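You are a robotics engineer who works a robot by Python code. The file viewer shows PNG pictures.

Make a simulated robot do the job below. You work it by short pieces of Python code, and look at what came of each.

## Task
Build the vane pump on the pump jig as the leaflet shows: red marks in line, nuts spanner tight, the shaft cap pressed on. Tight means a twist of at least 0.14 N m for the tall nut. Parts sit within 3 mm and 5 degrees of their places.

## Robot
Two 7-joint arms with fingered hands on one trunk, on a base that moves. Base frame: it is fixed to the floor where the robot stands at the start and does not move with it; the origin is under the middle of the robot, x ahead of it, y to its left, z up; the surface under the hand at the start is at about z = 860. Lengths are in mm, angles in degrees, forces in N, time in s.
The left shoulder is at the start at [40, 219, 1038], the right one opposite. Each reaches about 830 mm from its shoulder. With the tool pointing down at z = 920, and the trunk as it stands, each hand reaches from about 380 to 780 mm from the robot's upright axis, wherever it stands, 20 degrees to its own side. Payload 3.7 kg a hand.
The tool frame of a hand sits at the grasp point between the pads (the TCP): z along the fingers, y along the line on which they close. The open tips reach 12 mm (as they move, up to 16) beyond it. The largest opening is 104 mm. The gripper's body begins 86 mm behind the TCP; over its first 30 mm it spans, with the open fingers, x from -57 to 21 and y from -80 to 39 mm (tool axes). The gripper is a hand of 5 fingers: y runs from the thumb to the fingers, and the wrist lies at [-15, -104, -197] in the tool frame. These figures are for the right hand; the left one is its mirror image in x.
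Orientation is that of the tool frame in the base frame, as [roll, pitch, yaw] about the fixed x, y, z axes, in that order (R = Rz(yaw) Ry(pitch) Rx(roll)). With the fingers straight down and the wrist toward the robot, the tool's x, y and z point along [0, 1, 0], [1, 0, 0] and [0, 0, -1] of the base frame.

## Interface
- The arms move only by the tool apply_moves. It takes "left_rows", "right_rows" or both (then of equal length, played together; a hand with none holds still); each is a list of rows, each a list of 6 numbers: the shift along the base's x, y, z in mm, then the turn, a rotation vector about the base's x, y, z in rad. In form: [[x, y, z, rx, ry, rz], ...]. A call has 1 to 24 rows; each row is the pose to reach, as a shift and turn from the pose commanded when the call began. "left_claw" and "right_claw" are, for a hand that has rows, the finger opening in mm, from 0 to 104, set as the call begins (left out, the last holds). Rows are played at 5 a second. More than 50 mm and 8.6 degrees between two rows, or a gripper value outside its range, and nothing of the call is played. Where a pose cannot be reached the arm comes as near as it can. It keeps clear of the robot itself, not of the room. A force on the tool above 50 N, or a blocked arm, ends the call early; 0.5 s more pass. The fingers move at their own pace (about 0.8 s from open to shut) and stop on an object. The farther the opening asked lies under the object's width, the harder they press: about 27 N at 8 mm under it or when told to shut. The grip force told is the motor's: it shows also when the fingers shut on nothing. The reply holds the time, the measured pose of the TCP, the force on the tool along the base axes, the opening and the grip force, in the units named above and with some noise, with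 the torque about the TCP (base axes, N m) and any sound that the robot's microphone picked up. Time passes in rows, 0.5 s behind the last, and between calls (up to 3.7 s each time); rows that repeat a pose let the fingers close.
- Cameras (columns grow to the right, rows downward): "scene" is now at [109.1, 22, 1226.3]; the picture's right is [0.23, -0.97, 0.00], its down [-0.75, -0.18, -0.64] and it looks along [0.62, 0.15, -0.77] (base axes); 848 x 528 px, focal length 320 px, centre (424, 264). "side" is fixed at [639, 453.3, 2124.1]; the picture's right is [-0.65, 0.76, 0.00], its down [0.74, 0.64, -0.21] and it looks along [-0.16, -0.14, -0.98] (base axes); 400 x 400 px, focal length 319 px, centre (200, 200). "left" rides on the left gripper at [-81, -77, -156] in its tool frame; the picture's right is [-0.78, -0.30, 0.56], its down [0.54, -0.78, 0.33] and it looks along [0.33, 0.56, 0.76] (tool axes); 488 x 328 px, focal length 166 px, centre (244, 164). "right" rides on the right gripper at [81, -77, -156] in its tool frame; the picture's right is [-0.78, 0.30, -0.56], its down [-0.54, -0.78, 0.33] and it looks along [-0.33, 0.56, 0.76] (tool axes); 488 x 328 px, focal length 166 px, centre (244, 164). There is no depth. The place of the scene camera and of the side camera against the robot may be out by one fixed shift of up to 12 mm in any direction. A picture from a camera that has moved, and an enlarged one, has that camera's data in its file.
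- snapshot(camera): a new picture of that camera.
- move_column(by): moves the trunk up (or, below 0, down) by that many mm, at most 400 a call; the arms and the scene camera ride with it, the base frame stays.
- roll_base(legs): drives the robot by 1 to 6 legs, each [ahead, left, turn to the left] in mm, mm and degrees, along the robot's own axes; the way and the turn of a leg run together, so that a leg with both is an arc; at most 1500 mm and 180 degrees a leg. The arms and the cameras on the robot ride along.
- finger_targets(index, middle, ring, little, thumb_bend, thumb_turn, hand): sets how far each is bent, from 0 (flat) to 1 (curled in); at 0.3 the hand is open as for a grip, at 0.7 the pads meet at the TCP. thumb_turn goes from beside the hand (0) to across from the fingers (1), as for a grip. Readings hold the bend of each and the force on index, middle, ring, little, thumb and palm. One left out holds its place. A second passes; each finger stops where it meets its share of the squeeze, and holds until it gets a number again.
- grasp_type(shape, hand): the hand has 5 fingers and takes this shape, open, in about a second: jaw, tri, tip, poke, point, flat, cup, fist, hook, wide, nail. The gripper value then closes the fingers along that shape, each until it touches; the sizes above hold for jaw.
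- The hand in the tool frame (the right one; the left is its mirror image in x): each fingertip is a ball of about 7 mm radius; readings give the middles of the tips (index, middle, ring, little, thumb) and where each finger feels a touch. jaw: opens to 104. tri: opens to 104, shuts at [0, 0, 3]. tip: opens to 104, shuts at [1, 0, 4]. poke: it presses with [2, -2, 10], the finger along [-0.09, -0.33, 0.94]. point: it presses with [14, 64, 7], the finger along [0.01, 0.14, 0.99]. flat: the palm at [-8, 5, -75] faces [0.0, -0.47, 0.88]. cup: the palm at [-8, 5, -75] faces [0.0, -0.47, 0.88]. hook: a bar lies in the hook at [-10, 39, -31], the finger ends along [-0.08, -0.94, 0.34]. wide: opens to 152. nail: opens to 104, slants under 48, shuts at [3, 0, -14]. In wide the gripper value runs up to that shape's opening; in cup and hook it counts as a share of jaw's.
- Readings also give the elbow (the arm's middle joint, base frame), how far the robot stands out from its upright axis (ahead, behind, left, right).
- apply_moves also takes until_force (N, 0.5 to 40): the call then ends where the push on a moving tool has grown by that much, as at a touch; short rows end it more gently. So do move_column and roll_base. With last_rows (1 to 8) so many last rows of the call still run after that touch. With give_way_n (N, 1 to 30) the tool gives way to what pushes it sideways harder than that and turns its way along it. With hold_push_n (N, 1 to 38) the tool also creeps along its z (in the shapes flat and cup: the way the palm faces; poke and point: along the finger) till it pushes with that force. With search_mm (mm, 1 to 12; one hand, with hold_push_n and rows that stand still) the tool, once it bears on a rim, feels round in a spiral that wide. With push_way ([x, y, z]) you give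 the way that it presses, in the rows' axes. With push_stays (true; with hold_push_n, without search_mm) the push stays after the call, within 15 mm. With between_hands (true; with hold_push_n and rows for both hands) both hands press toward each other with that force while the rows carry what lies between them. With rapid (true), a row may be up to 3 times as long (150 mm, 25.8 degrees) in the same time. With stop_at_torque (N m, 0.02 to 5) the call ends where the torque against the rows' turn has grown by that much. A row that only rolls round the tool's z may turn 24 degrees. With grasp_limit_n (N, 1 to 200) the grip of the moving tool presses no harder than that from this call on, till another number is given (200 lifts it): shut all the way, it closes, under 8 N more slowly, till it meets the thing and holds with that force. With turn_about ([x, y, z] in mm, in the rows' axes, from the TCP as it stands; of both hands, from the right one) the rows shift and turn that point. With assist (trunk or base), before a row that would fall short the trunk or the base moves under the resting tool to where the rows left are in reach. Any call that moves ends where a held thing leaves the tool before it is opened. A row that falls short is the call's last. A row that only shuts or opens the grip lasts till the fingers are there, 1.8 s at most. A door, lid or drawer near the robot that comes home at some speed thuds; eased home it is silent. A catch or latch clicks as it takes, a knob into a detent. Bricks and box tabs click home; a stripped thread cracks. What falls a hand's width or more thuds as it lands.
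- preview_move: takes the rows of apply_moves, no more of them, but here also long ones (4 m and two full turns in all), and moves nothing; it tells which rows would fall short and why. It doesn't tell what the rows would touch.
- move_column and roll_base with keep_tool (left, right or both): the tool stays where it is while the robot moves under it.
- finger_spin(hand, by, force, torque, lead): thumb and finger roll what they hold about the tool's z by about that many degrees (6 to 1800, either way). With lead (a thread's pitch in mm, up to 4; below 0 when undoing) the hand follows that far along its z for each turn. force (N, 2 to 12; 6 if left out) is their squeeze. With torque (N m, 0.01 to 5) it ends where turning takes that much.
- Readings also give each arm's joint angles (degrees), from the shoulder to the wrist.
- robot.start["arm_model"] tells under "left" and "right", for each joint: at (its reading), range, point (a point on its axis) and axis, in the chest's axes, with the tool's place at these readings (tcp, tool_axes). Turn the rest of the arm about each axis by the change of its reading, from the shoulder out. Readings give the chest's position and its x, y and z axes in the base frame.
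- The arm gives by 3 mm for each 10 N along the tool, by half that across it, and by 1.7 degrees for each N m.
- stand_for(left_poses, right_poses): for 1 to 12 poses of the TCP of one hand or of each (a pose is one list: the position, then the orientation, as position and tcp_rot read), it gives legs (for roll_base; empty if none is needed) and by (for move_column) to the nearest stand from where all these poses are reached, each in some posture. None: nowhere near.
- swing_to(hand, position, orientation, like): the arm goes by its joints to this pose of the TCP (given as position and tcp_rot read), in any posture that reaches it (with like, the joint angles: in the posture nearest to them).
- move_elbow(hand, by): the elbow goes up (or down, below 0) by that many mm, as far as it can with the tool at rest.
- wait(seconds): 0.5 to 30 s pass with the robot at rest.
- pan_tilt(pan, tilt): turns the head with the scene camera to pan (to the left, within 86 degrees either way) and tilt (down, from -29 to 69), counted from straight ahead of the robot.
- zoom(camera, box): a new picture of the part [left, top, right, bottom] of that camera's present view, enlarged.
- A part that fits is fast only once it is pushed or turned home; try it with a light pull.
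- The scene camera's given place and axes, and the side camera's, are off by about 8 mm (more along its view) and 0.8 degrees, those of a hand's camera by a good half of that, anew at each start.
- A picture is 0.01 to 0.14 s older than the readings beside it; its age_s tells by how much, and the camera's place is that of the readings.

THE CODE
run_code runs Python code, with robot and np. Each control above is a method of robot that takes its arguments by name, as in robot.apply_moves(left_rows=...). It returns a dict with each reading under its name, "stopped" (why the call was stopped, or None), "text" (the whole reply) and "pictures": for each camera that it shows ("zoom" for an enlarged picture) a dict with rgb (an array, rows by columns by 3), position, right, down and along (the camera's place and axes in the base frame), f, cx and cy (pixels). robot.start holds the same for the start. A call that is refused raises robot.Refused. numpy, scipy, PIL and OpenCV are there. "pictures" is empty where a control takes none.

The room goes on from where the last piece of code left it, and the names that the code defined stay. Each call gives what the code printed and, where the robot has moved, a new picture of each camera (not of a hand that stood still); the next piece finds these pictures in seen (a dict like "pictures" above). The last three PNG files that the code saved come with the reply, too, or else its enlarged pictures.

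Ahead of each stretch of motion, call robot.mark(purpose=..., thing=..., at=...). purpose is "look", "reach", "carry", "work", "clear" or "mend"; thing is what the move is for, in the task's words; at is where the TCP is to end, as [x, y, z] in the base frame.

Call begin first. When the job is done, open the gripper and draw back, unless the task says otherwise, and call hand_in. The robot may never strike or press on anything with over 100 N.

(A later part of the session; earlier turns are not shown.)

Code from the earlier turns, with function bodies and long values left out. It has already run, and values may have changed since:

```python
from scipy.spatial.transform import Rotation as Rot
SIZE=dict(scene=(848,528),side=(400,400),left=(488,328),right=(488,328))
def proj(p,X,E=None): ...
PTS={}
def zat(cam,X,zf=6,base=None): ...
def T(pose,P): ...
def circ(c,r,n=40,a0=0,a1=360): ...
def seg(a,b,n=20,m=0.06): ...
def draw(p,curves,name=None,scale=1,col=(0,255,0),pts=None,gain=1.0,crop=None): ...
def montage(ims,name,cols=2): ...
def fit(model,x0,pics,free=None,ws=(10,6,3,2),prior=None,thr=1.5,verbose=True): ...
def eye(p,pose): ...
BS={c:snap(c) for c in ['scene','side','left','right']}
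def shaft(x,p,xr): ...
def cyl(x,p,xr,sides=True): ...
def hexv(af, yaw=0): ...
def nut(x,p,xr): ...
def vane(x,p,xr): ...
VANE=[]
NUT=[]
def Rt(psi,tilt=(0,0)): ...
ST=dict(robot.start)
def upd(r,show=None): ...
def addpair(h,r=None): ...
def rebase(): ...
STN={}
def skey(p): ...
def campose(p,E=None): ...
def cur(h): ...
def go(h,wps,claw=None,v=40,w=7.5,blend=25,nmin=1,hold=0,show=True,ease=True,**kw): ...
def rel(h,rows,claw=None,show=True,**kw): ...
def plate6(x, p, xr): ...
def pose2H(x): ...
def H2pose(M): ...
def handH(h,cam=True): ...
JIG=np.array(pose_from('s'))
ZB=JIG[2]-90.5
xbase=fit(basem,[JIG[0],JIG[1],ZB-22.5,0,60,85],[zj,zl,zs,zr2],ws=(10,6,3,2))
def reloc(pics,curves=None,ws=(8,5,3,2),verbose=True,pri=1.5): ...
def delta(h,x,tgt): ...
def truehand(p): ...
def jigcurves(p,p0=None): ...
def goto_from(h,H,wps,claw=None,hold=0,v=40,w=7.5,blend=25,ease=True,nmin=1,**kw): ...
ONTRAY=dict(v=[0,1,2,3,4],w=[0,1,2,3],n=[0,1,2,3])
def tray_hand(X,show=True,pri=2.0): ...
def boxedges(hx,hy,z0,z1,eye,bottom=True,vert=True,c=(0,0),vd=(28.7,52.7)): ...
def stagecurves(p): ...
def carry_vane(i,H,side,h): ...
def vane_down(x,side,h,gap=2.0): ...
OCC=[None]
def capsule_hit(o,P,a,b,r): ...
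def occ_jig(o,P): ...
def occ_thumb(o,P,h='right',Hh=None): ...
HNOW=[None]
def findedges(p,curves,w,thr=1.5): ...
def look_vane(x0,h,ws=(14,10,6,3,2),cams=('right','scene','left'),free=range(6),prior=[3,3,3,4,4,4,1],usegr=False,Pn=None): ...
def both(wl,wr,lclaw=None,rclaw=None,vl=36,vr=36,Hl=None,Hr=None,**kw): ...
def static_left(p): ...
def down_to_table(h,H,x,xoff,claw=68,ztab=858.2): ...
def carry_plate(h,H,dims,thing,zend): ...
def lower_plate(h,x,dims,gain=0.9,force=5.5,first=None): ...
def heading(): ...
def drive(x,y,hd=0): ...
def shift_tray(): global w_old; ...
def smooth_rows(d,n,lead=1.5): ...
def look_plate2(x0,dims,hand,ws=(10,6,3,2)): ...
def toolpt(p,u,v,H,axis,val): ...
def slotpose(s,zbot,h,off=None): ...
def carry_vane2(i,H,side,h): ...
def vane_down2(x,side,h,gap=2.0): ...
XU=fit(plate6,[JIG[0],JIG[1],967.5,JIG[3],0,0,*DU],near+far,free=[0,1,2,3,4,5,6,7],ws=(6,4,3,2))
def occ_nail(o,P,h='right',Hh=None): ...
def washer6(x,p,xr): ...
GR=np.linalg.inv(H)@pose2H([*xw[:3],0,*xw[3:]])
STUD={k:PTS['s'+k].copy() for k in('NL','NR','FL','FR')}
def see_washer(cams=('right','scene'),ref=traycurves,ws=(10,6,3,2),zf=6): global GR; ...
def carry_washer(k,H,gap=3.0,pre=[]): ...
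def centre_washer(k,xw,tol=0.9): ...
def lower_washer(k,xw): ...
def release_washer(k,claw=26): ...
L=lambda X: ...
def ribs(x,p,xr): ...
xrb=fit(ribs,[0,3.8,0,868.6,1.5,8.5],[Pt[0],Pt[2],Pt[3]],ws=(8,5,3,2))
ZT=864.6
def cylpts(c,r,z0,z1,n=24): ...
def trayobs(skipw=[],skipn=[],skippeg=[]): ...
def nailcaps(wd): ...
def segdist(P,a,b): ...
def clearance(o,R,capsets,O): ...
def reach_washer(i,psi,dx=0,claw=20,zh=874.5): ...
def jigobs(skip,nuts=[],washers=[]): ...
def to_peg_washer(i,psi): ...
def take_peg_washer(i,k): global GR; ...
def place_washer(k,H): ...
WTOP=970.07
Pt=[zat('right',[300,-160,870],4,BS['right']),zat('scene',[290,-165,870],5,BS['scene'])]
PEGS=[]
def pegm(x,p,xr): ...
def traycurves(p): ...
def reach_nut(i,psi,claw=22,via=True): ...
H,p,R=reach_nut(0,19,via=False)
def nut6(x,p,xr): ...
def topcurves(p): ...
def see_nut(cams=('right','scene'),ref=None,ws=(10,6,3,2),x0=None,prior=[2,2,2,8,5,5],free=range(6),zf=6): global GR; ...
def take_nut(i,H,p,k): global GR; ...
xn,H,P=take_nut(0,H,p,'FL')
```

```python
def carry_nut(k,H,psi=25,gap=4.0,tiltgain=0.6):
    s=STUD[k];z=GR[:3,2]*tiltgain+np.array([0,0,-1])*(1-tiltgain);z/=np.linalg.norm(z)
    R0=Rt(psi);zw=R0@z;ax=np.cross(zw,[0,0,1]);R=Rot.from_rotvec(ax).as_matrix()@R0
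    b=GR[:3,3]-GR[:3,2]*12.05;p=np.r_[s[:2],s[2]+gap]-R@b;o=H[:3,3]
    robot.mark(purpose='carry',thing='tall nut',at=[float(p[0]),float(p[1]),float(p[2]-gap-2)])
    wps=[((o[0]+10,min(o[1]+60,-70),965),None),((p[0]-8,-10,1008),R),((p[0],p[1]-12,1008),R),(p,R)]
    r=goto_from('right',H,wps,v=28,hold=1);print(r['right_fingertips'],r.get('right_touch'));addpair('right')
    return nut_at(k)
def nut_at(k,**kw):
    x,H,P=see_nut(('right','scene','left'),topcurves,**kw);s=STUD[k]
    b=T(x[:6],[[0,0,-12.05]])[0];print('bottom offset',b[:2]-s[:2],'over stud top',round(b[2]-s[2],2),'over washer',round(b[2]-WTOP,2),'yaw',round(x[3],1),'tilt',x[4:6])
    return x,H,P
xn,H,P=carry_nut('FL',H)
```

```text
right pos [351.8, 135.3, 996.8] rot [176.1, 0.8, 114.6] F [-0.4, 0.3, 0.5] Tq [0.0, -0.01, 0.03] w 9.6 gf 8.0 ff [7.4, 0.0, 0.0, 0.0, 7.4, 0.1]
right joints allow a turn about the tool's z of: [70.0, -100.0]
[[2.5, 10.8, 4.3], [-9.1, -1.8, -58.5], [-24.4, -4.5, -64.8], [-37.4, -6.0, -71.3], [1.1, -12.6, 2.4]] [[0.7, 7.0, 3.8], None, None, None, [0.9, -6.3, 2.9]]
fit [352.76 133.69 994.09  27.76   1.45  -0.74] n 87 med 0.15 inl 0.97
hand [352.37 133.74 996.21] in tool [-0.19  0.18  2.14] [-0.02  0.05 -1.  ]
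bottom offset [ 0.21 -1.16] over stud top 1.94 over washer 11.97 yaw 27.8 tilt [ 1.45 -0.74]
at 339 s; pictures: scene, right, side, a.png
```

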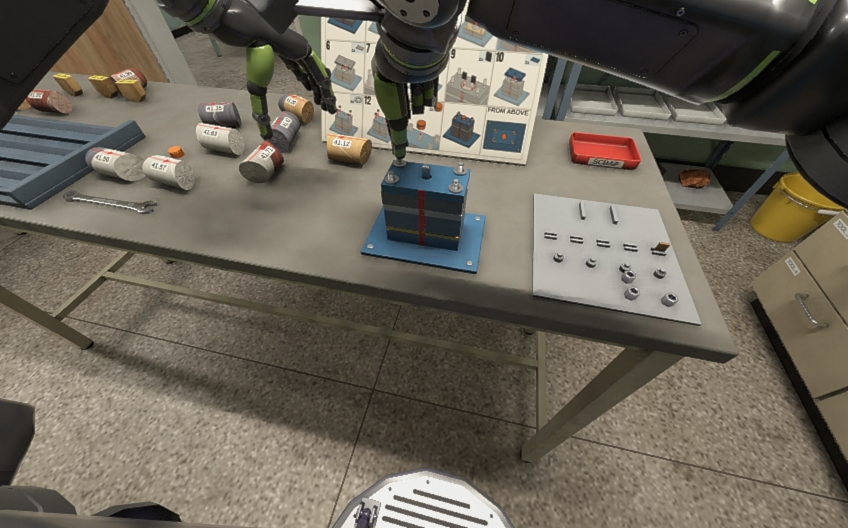

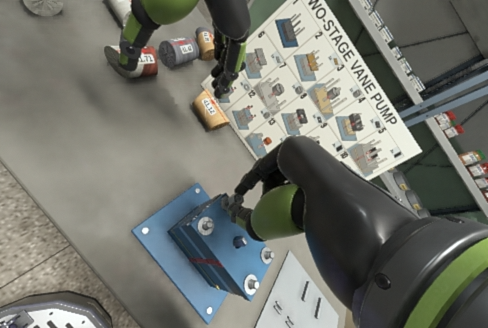

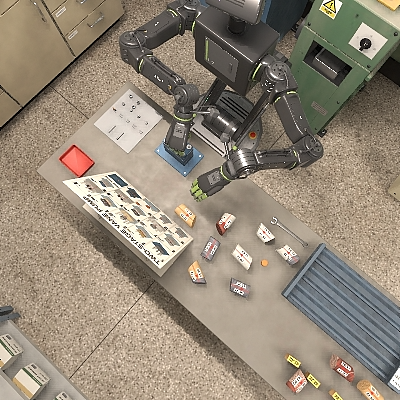

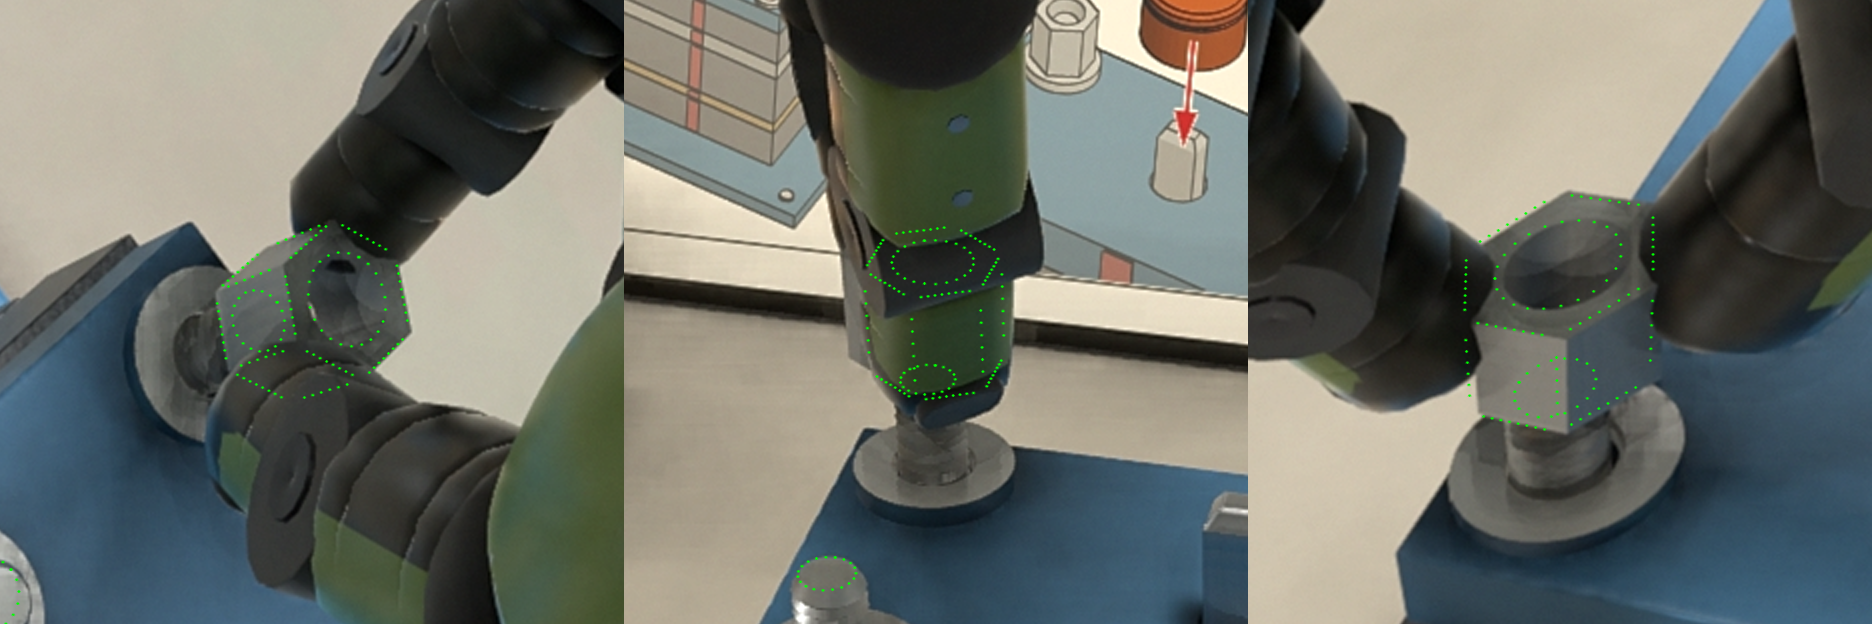

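```python
def occ_tip(o,P,h='right'):
    Hh=HNOW[0];tp=np.array(ST[h+'_fingertips']);s=1 if h=='right' else -1
    W=lambda q:Hh[:3,:3]@q+Hh[:3,3]
    d=np.array([-s*0.1,-0.55,-0.83]);t=tp[4]+[0,-0.5,0]
    m=capsule_hit(o,P,W(t),W(t+d*20),6.6)|capsule_hit(o,P,W(t+d*22),W(t+d*50),8.5)
    t=tp[0]+[0,1,0];d=np.array([-s*0.05,0.55,-0.83]);m|=capsule_hit(o,P,W(t),W(t+d*40),6.2)
    return m
def score(model,x,P,w=3):
    n=0;tot=0
    for p in P:
        c=model(x,p,x);Q,N,ok=findedges(p,c,w,2.0);r=((proj(p,np.concatenate(c))-Q)*N).sum(1)[ok]
        n+=np.exp(-r**2/1.0).sum()
    return n
def fit_multi(model,x0,P,prior,free=range(6),ds=(-6,-4,-2,0,2,4,6),occ=occ_tip,ws=(6,4,3,2)):
    o=campose(P[0])[0];d=o-np.array(x0[:3]);d/=np.linalg.norm(d);best=[]
    OCC[0]=occ
    try:
        for t in ds:
            x=np.array(x0,float);x[:3]+=d*t
            x=fit(model,x,P,ws=ws,prior=prior,free=free,verbose=False);best.append((score(model,x,P),x))
    finally: OCC[0]=None
    best.sort(key=lambda b:-b[0])
    for b in best[:3]: print(round(b[0],1),b[1])
    return best[0][1]
def shownut(x,P):
    ims=[]
    for p in P:
        u=proj(p,x[:3]-[0,0,6]);W,Hh=SIZE[p['cam']];w_=156
        l=int(np.clip(u[0]-w_,0,W-2*w_));t=int(np.clip(u[1]-w_,0,Hh-2*w_))
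        ims.append(draw(p,nut6(x,p,x)+[circ(s,3,20) for s in STUD.values()],scale=2,gain=1.4,crop=(l,t,l+2*w_,t+2*w_)))
    montage(ims,'a.png',3)
x=fit_multi(nut6,xn,P,[2,2,2,8,5,5])
shownut(x,P)
print((np.linalg.inv(H)@pose2H(x))[:3,3],(np.linalg.inv(H)@pose2H(x))[:3,2])
```

```text
79.3 [351.86 133.89 994.6   28.17   0.89  -1.56]
74.3 [352.55 133.76 994.32  27.98   1.31  -0.19]
68.5 [350.8  134.3  996.92  27.78   1.07  -1.08]
[ 0.37 -0.51  1.58] [-0.01  0.04 -1.  ]
at 339 s; pictures: a.png
```

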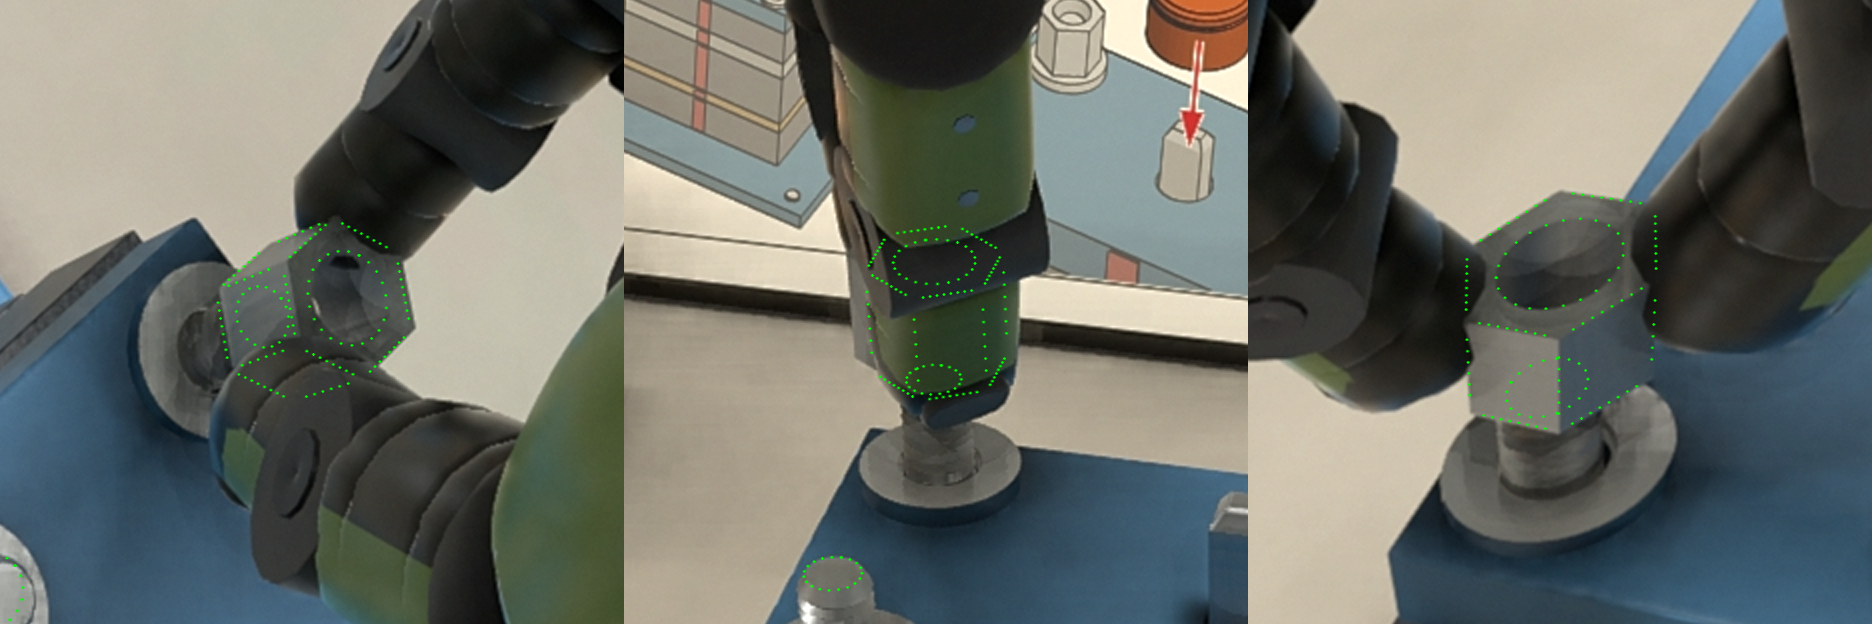

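```python
for p in P: print(p['cam'],STN.get(skey(p)),p.get('age_s'))
def wcurves(p): return topcurves(p)+[circ((352.42,135.01,WTOP),9,48),circ((314.73,134.41,WTOP),9,48)]
montage([draw(p,wcurves(p),scale=1.1 if p['cam']=='scene' else 1.9,gain=1.3) for p in P],'a.png')
```

```text
right [ 1.91  1.54  1.48  0.42 -0.43  0.37] 0.043
scene [ 0.02 -0.09  0.75  0.   -0.01 -0.01] 0.049
left [ 1.23  1.21  0.33 -0.01 -0.   -0.14] 0.02
at 339 s; pictures: a.png
```

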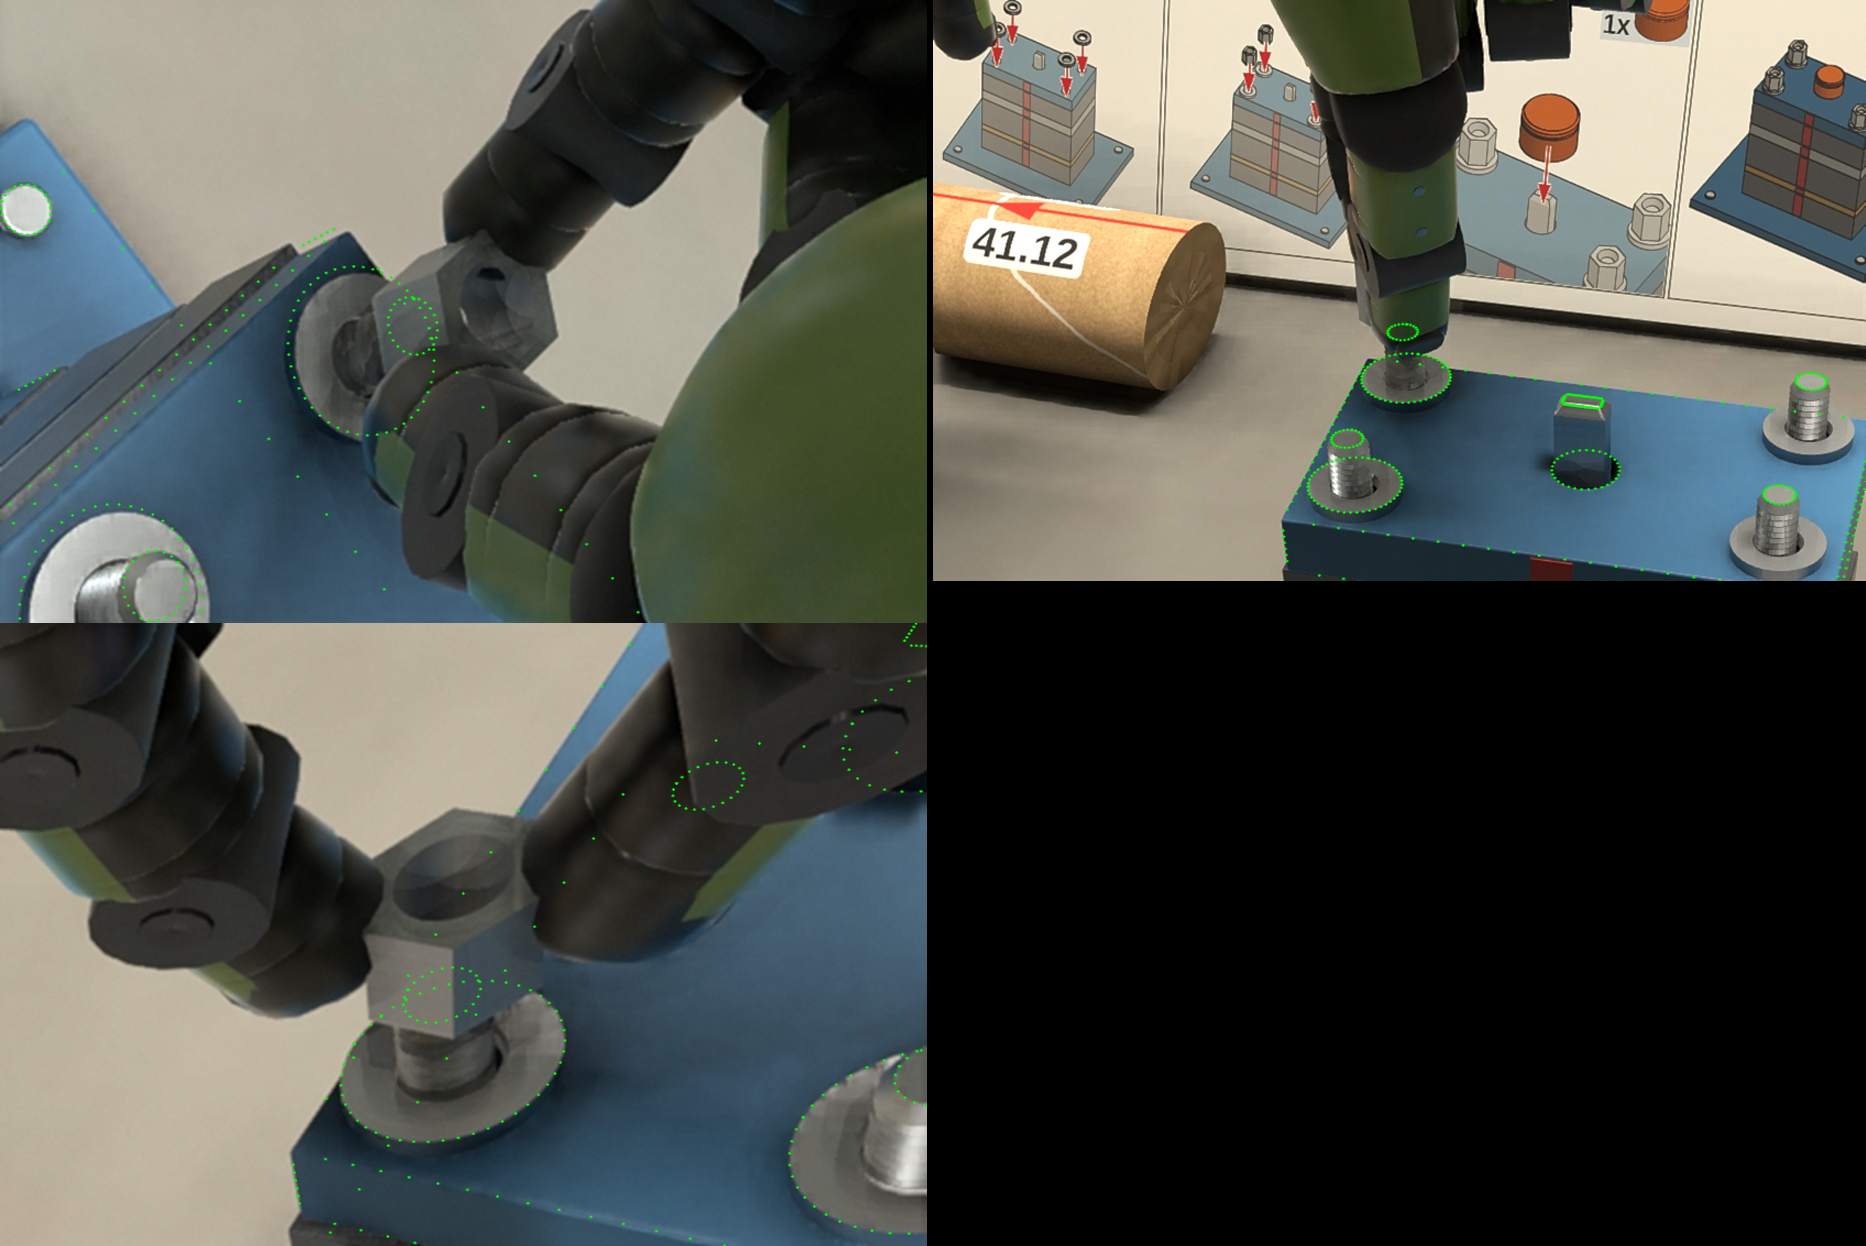

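```python
WJ={'FL':np.array([352.42,135.01]),'NL':np.array([314.73,134.41]),'FR':np.array([352.48,52.79]),'NR':np.array([314.73,52.55])}
NUTON={}
def topcurves(p):
    pose=[JIG[0],JIG[1],ZB,JIG[3]];e=eye(p,pose)
    cs=[circ((*WJ[k],WTOP),9,48) for k in WJ]+[circ(STUD[k],2.98,24) for k in STUD if k not in NUTON]
    cs+=[T(XU[:6],c) for c in boxedges(28.7,52.7,-11.8,0,eye(p,XU[:6]),bottom=False)]+[circ(XU[:3],6.6,32)]
    cs+=shaft([JIG[0],JIG[1],ZB,JIG[3],3,5,92.3,1.26,1.5],p,pose)[-4:]
    cs+=[circ(PTS[n],4.0,24) for n in('bNL','bNR','bFL','bFR')]
    for k,x in NUTON.items():
        if x is not None: cs+=nut6(x,p,x)
    return cs+[T(xbase[:4],c) for c in boxedges(*xbase[4:6],-8,0,e,bottom=False,vert=False)]
def jigpics(c,cams=('right','scene','left'),zf=6):
    rebase();P=[zat(k,c,zf,BS[k]) for k in cams]
    far=[zat(k,[JIG[0],JIG[1],955],z,BS[k]) for k,z in(('right',2.5),('scene',4.5),('left',2.5)) if k in cams]
    for p in P: STN.pop(skey(p),None)
    reloc(P+far,topcurves,ws=(10,6,4,3,2),verbose=False)
    return P,far
def nut_at(k,x0=None,ds=(-3,0,3),prior=[2,2,2,8,5,5],free=range(6),yaws=None):
    global GR
    c=(handH('right')@GR)[:3,3]-[0,0,6] if x0 is None else np.array(x0[:3])-[0,0,6]
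    P,far=jigpics(c);H=truehand(P[0]);HNOW[0]=H
    if x0 is None: x0=H2pose(H@GR)
    x=fit_multi(nut6,x0,P,prior,free=free,ds=ds)
    GR=np.linalg.inv(H)@pose2H(x);print('hand',H[:3,3],'in tool',GR[:3,3],GR[:3,2])
    shownut(x,P);s=STUD[k]
    b=T(x[:6],[[0,0,-12.05]])[0];print('bottom offset',b[:2]-s[:2],'over stud top',round(b[2]-s[2],2),'over washer',round(b[2]-WTOP,2),'yaw',round(x[3],1),'tilt',x[4:6])
    return x,H,P
xn,H,P=nut_at('FL')
print([STN.get(skey(p)) for p in P])
```

```text
138.8 [350.91 135.57 996.81  27.93   0.61  -1.22]
136.3 [350.91 135.57 996.81  27.94   0.61  -1.22]
62.0 [353.42 134.38 992.91  28.43   2.7   -2.51]
hand [351.82 135.21 997.  ] in tool [ 0.71 -0.69  0.13] [-0.02  0.04 -1.  ]
bottom offset [-1.54  0.54] over stud top 4.66 over washer 14.69 yaw 27.9 tilt [ 0.61 -1.22]
[array([-0.29, -0.78,  0.62,  0.09, -0.03,  0.07]), array([-0.1 , -0.  ,  0.67,  0.01,  0.  , -0.01]), array([ 0.97,  1.24,  0.4 , -0.  ,  0.05, -0.13])]
at 339 s; pictures: a.png
```

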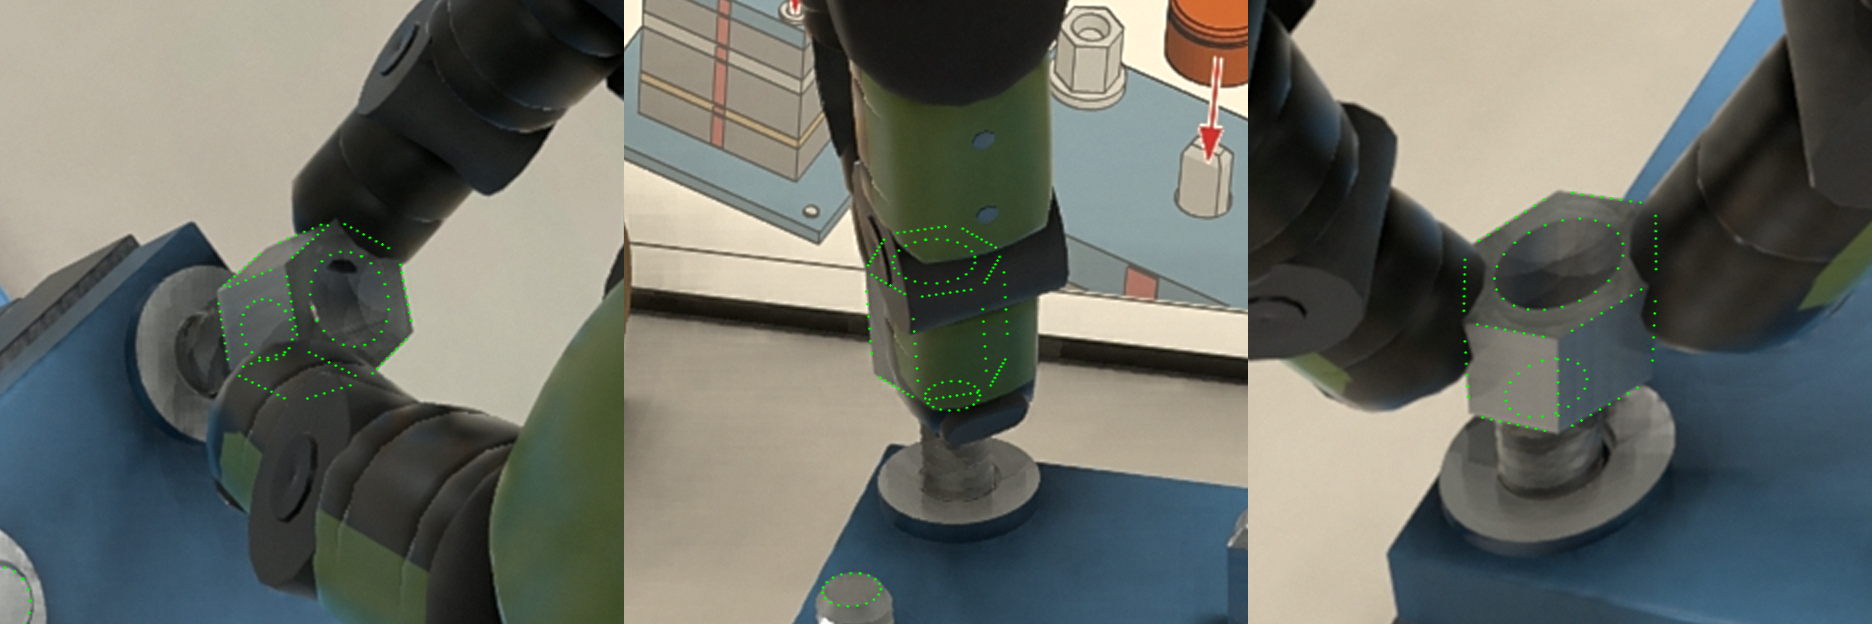

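```python
def centre_nut(k,xn,tol=0.6,gap=1.2):
    s=STUD[k];H=P=None
    for it in range(3):
        b=T(xn[:6],[[0,0,-12.05]])[0];e=s[:2]-b[:2];g=b[2]-s[2];tl=np.hypot(*xn[4:6])
        if np.linalg.norm(e)<tol and tl<2.0 and g<3: break
        if tl>1.2 and it<2:
            d=delta('right',xn[:6],[s[0],s[1],s[2]+gap+12.05,xn[3],0,0])
        else: d=np.r_[e*0.9,-(g-gap)*0.8,0,0,0]
        r=rel('right',[d*0.7,d,d] if np.linalg.norm(d[:3])>2.5 else [d,d],show=False)
        xn,H,P=nut_at(k,ds=(0,))
    return xn
xn=centre_nut('FL',xn)
```

```text
right joints allow a turn about the tool's z of: [60.0, -100.0]
123.2 [353.73 135.22 994.06  22.59   0.09  -0.46]
hand [354.67 134.91 994.69] in tool [ 0.68 -0.75  0.58] [-0.01  0.04 -1.  ]
bottom offset [1.12 0.08] over stud top 1.91 over washer 11.94 yaw 22.6 tilt [ 0.09 -0.46]
right joints allow a turn about the tool's z of: [60.0, -100.0]
125.6 [352.72 134.91 993.71  22.68   0.32  -0.39]
hand [353.7  134.59 994.25] in tool [ 0.7  -0.78  0.5 ] [-0.01  0.04 -1.  ]
bottom offset [ 0.09 -0.18] over stud top 1.55 over washer 11.59 yaw 22.7 tilt [ 0.32 -0.39]
at 340 s; pictures: scene, side, a.png
```

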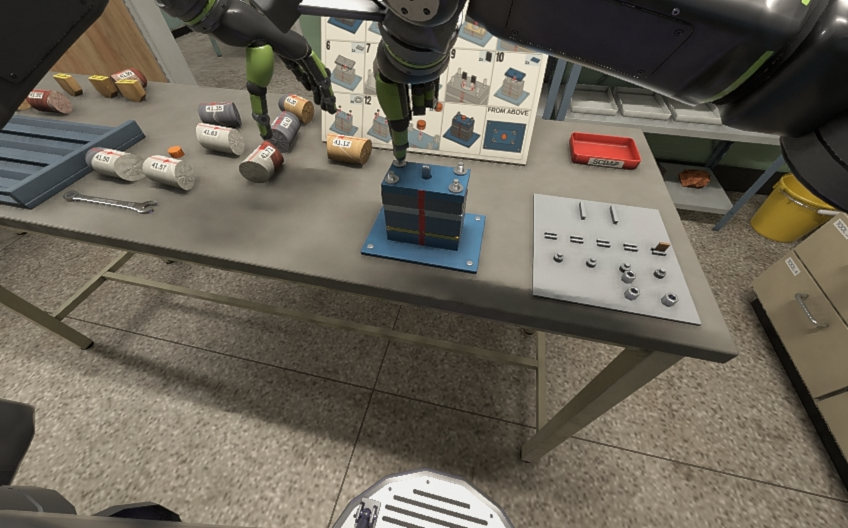

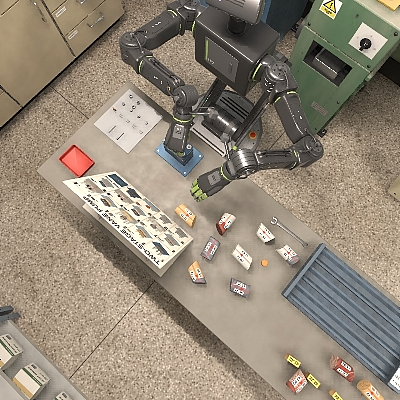

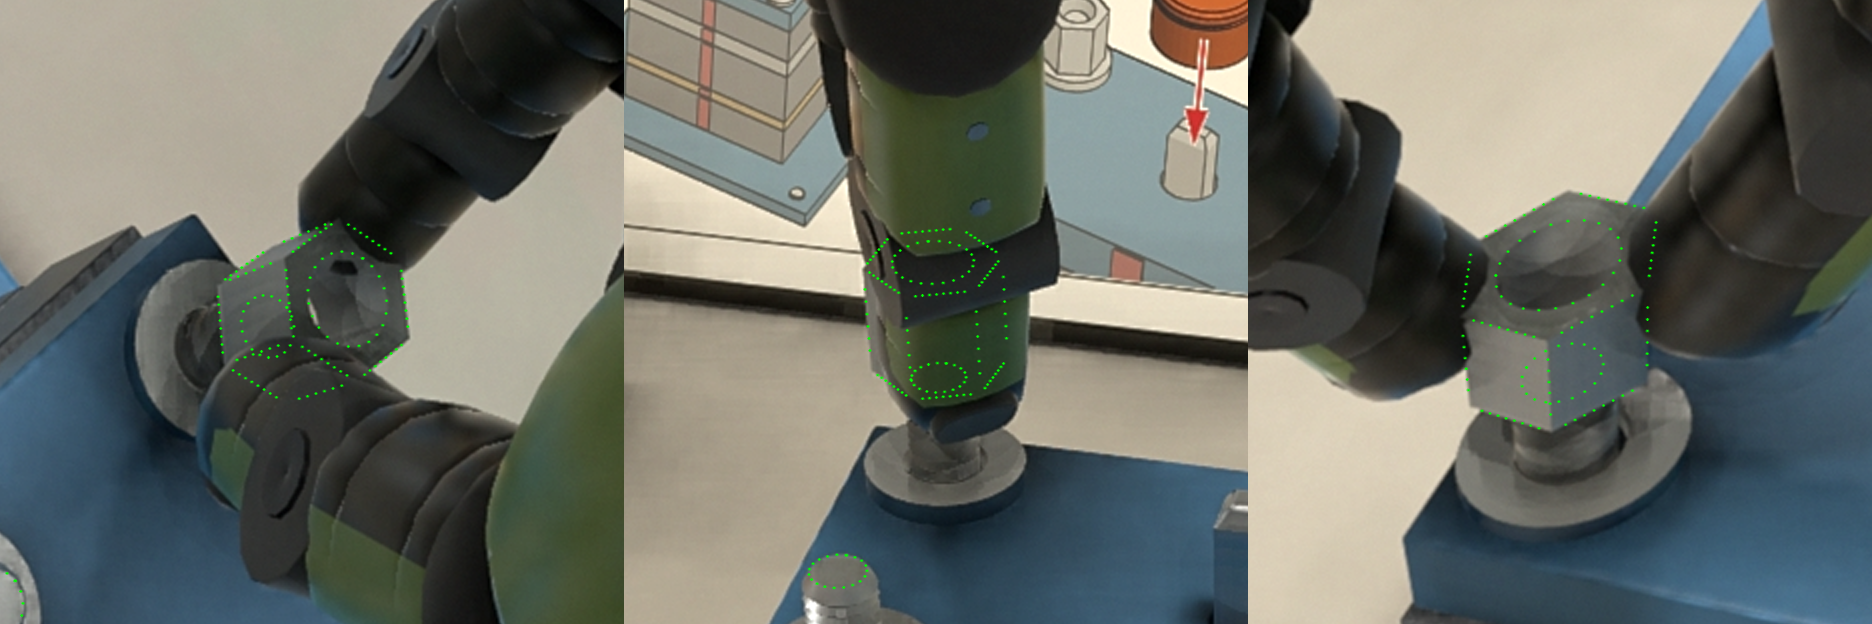

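```python
r=rel('right',[[0,0.1,-z] for z in(0.7,1.5,2.3,3.1,3.9,4.7,5.5,6.3,7.1,8)],until_force=2.2);print(r['right_fingertips'],r.get('right_touch'))
xn,H,P=nut_at('FL',ds=(0,))
```

```text
right pos [355.1, 134.2, 986.8] rot [177.3, 0.7, 114.7] F [0.8, 1.2, 1.0] Tq [-0.01, 0.02, -0.03] w 8.8 gf 8.2 ff [7.5, 0.1, 0.1, 0.0, 7.3, 0.0]
STOPPED: stopped in row 10 (right hand): the force on the tool changed by as much as was asked; the commanded pose now lies on the row's line, as far along as the tool got
right joints allow a turn about the tool's z of: [70.0, -100.0] | stopped in row 10 (right hand): the force on the tool changed by as much as was asked; the commanded pose now lies on the row's line, as far along as the tool got
[[0.5, 11.0, 4.2], [-9.1, -1.8, -58.5], [-25.0, -4.4, -66.0], [-36.8, -4.5, -71.3], [0.7, -11.7, 3.2]] [[0.6, 5.3, 3.9], None, None, None, [1.1, -6.2, 2.4]]
131.9 [352.76 135.12 986.61  24.43   0.23  -0.05]
hand [353.84 135.09 986.87] in tool [ 0.48 -0.97  0.21] [-0.02  0.05 -1.  ]
bottom offset [0.07 0.01] over stud top -5.55 over washer 4.49 yaw 24.4 tilt [ 0.23 -0.05]
at 343 s; pictures: scene, right, side, a.png
```

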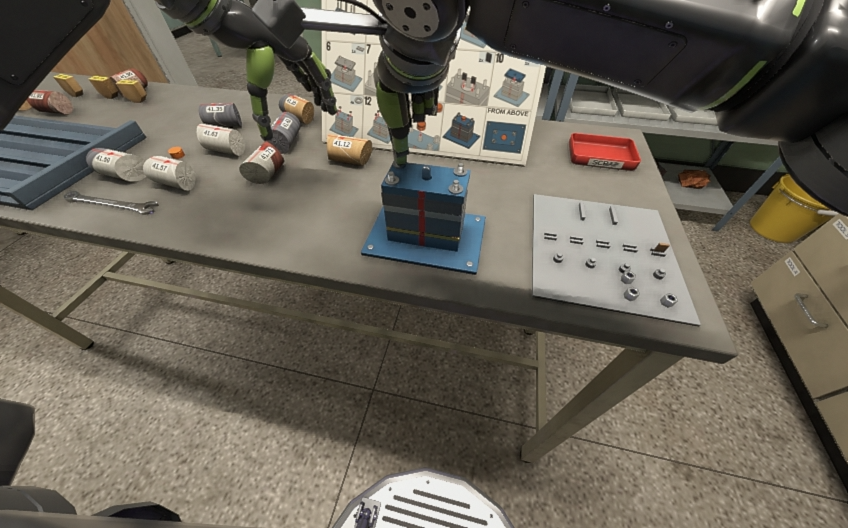

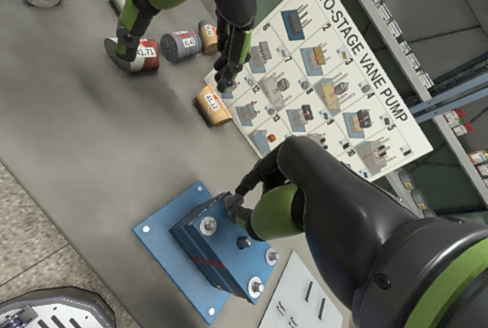

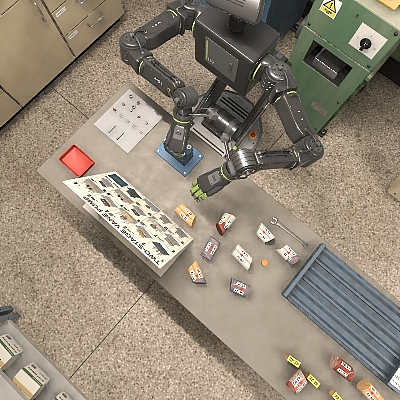

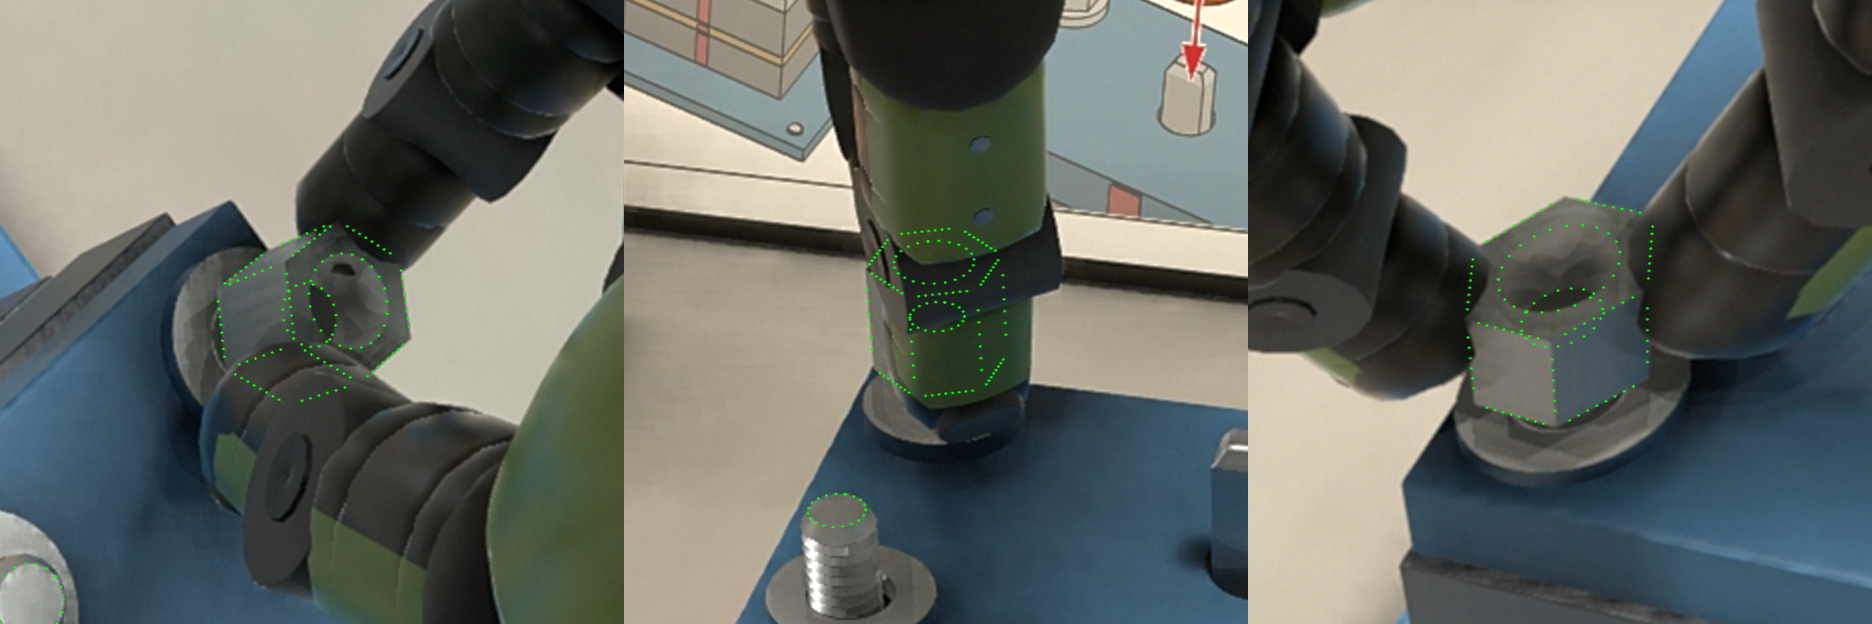

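```python
robot.mark(purpose='work',thing='tall nut',at=[353.8,135.1,982.5])
r=upd(robot.finger_spin(hand='right',by=360,lead=1.25),['right']);print(r['text'][:100]);print([l for l in r['text'].split('\n') if not l.startswith(('left_','right_','clock','trunk','robot x','stands','chest','head'))]);print(r['right_fingertips'])
def nut_on(k,z0,yaw0=None,P=None,zs=(0,-1.3,-2.6)):
    s=STUD[k]
    if P is None: P,far=jigpics([s[0],s[1],z0-6])
    HNOW[0]=truehand(P[0]);best=[]
    OCC[0]=occ_tip if ST['right_shape'] in('tip','fingers') else None
    try:
        for yw in (range(0,60,12) if yaw0 is None else [yaw0]):
            for dz in zs:
                x=fit(nut6,[s[0],s[1],z0+dz,yw,0,0],P,ws=(7,4,3,2),free=range(4),prior=[.3,.3,2,15,1,1],verbose=False);best.append((score(nut6,x,P),x))
    finally: OCC[0]=None
    best.sort(key=lambda b:-b[0]);x=best[0][1]
    print('score',[round(b[0]) for b in best[:5]],'offset',x[:2]-s[:2],'over washer',round(x[2]-12.05-WTOP,2),'yaw',round(x[3]%60,1),'hand',HNOW[0][:3,3])
    shownut(x,P);return x
xn=nut_on('FL',986.6)
```

```text
right pos [354.2, 134.7, 986.9] rot [177.3, 0.8, 114.7] F [0.3, -0.5, 1.0] Tq [0.01, 0.01, -0.01] w 15.0 gf 0.1 ff [0.1, 0.1, 0.1, 0.0, 0.0, 0.0]
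clock: 359.3
left_position: [391.3, 291.7, 998.8]
left_tcp_rot: [-179.9, 0.1, 62.1]
left_ft_force: [
['fingers rolled: 358.0', 'strokes: 8']
[[5.1, 13.8, 4.0], [-7.9, -3.0, -51.2], [-25.1, -6.1, -58.7], [-37.1, -5.5, -66.4], [-4.7, -16.4, 2.8]]
score [197, 192, 192, 190, 190] offset [ 0.01 -0.03] over washer 2.99 yaw 55.0 hand [353.8  134.76 985.42]
at 359 s; pictures: scene, right, side, a.png
```

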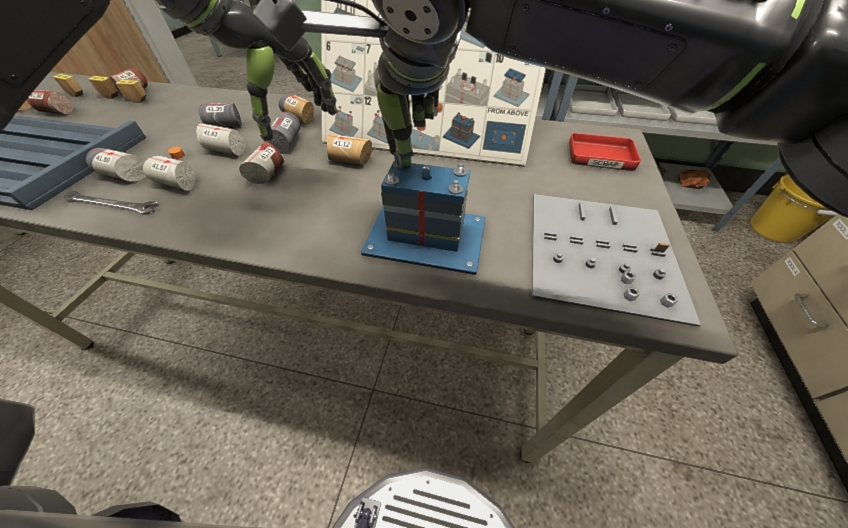

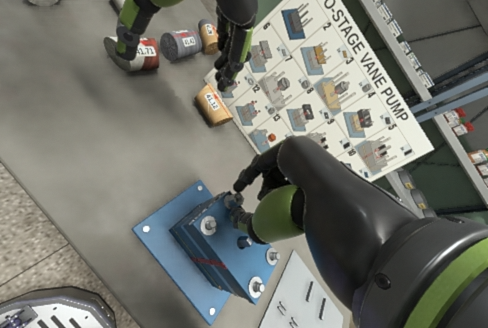

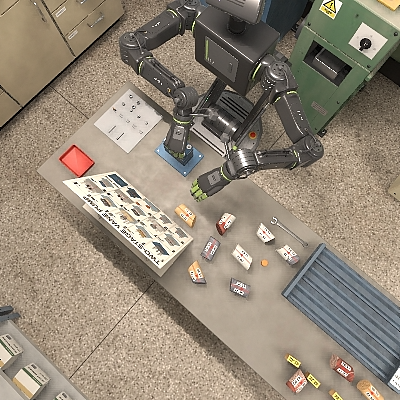

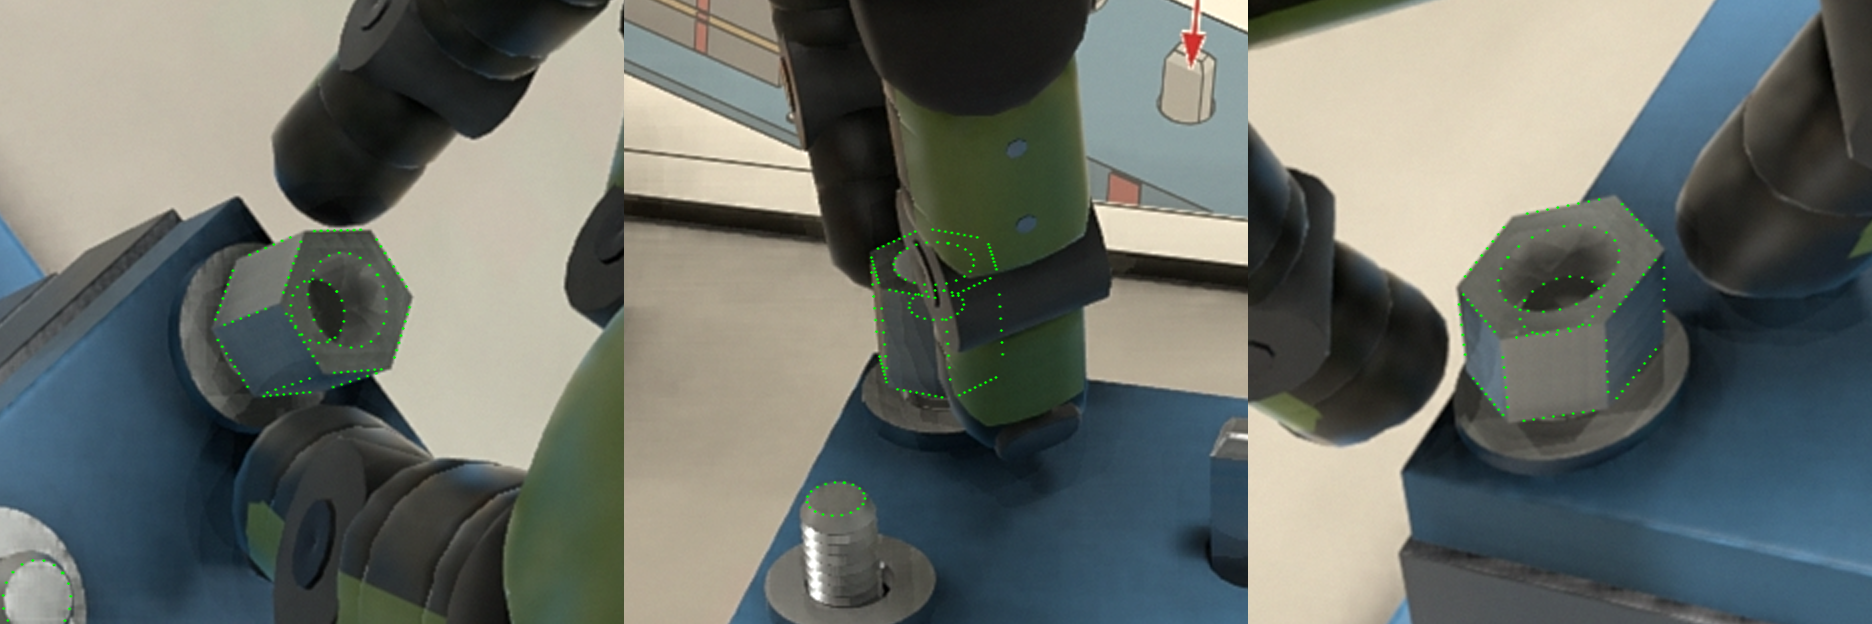

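```python
def spin(by,**kw):
    r=upd(robot.finger_spin(hand='right',by=by,lead=1.5,**kw),['right']);print([l for l in r['text'].split('\n') if not l.startswith(('left_','right_','clock','trunk','robot x','stands','chest','head'))]);return r
r=spin(900,torque=0.05)
xn=nut_on('FL',982.3,zs=(0,1.3))
```

```text
right pos [351.7, 134.0, 979.0] rot [177.3, 1.2, 108.2] F [-0.2, -0.1, 3.6] Tq [0.0, 0.02, -0.01] w 11.5 gf 0.0 ff [0.9, 0.1, 0.0, 0.1, 4.8, 0.0]
['fingers rolled: 900.0', 'strokes: 22']
score [103, 102, 102, 101, 99] offset [-0.46 -0.23] over washer 0.3 yaw 34.6 hand [351.75 134.88 979.87]
at 425 s; pictures: scene, right, side, a.png
```

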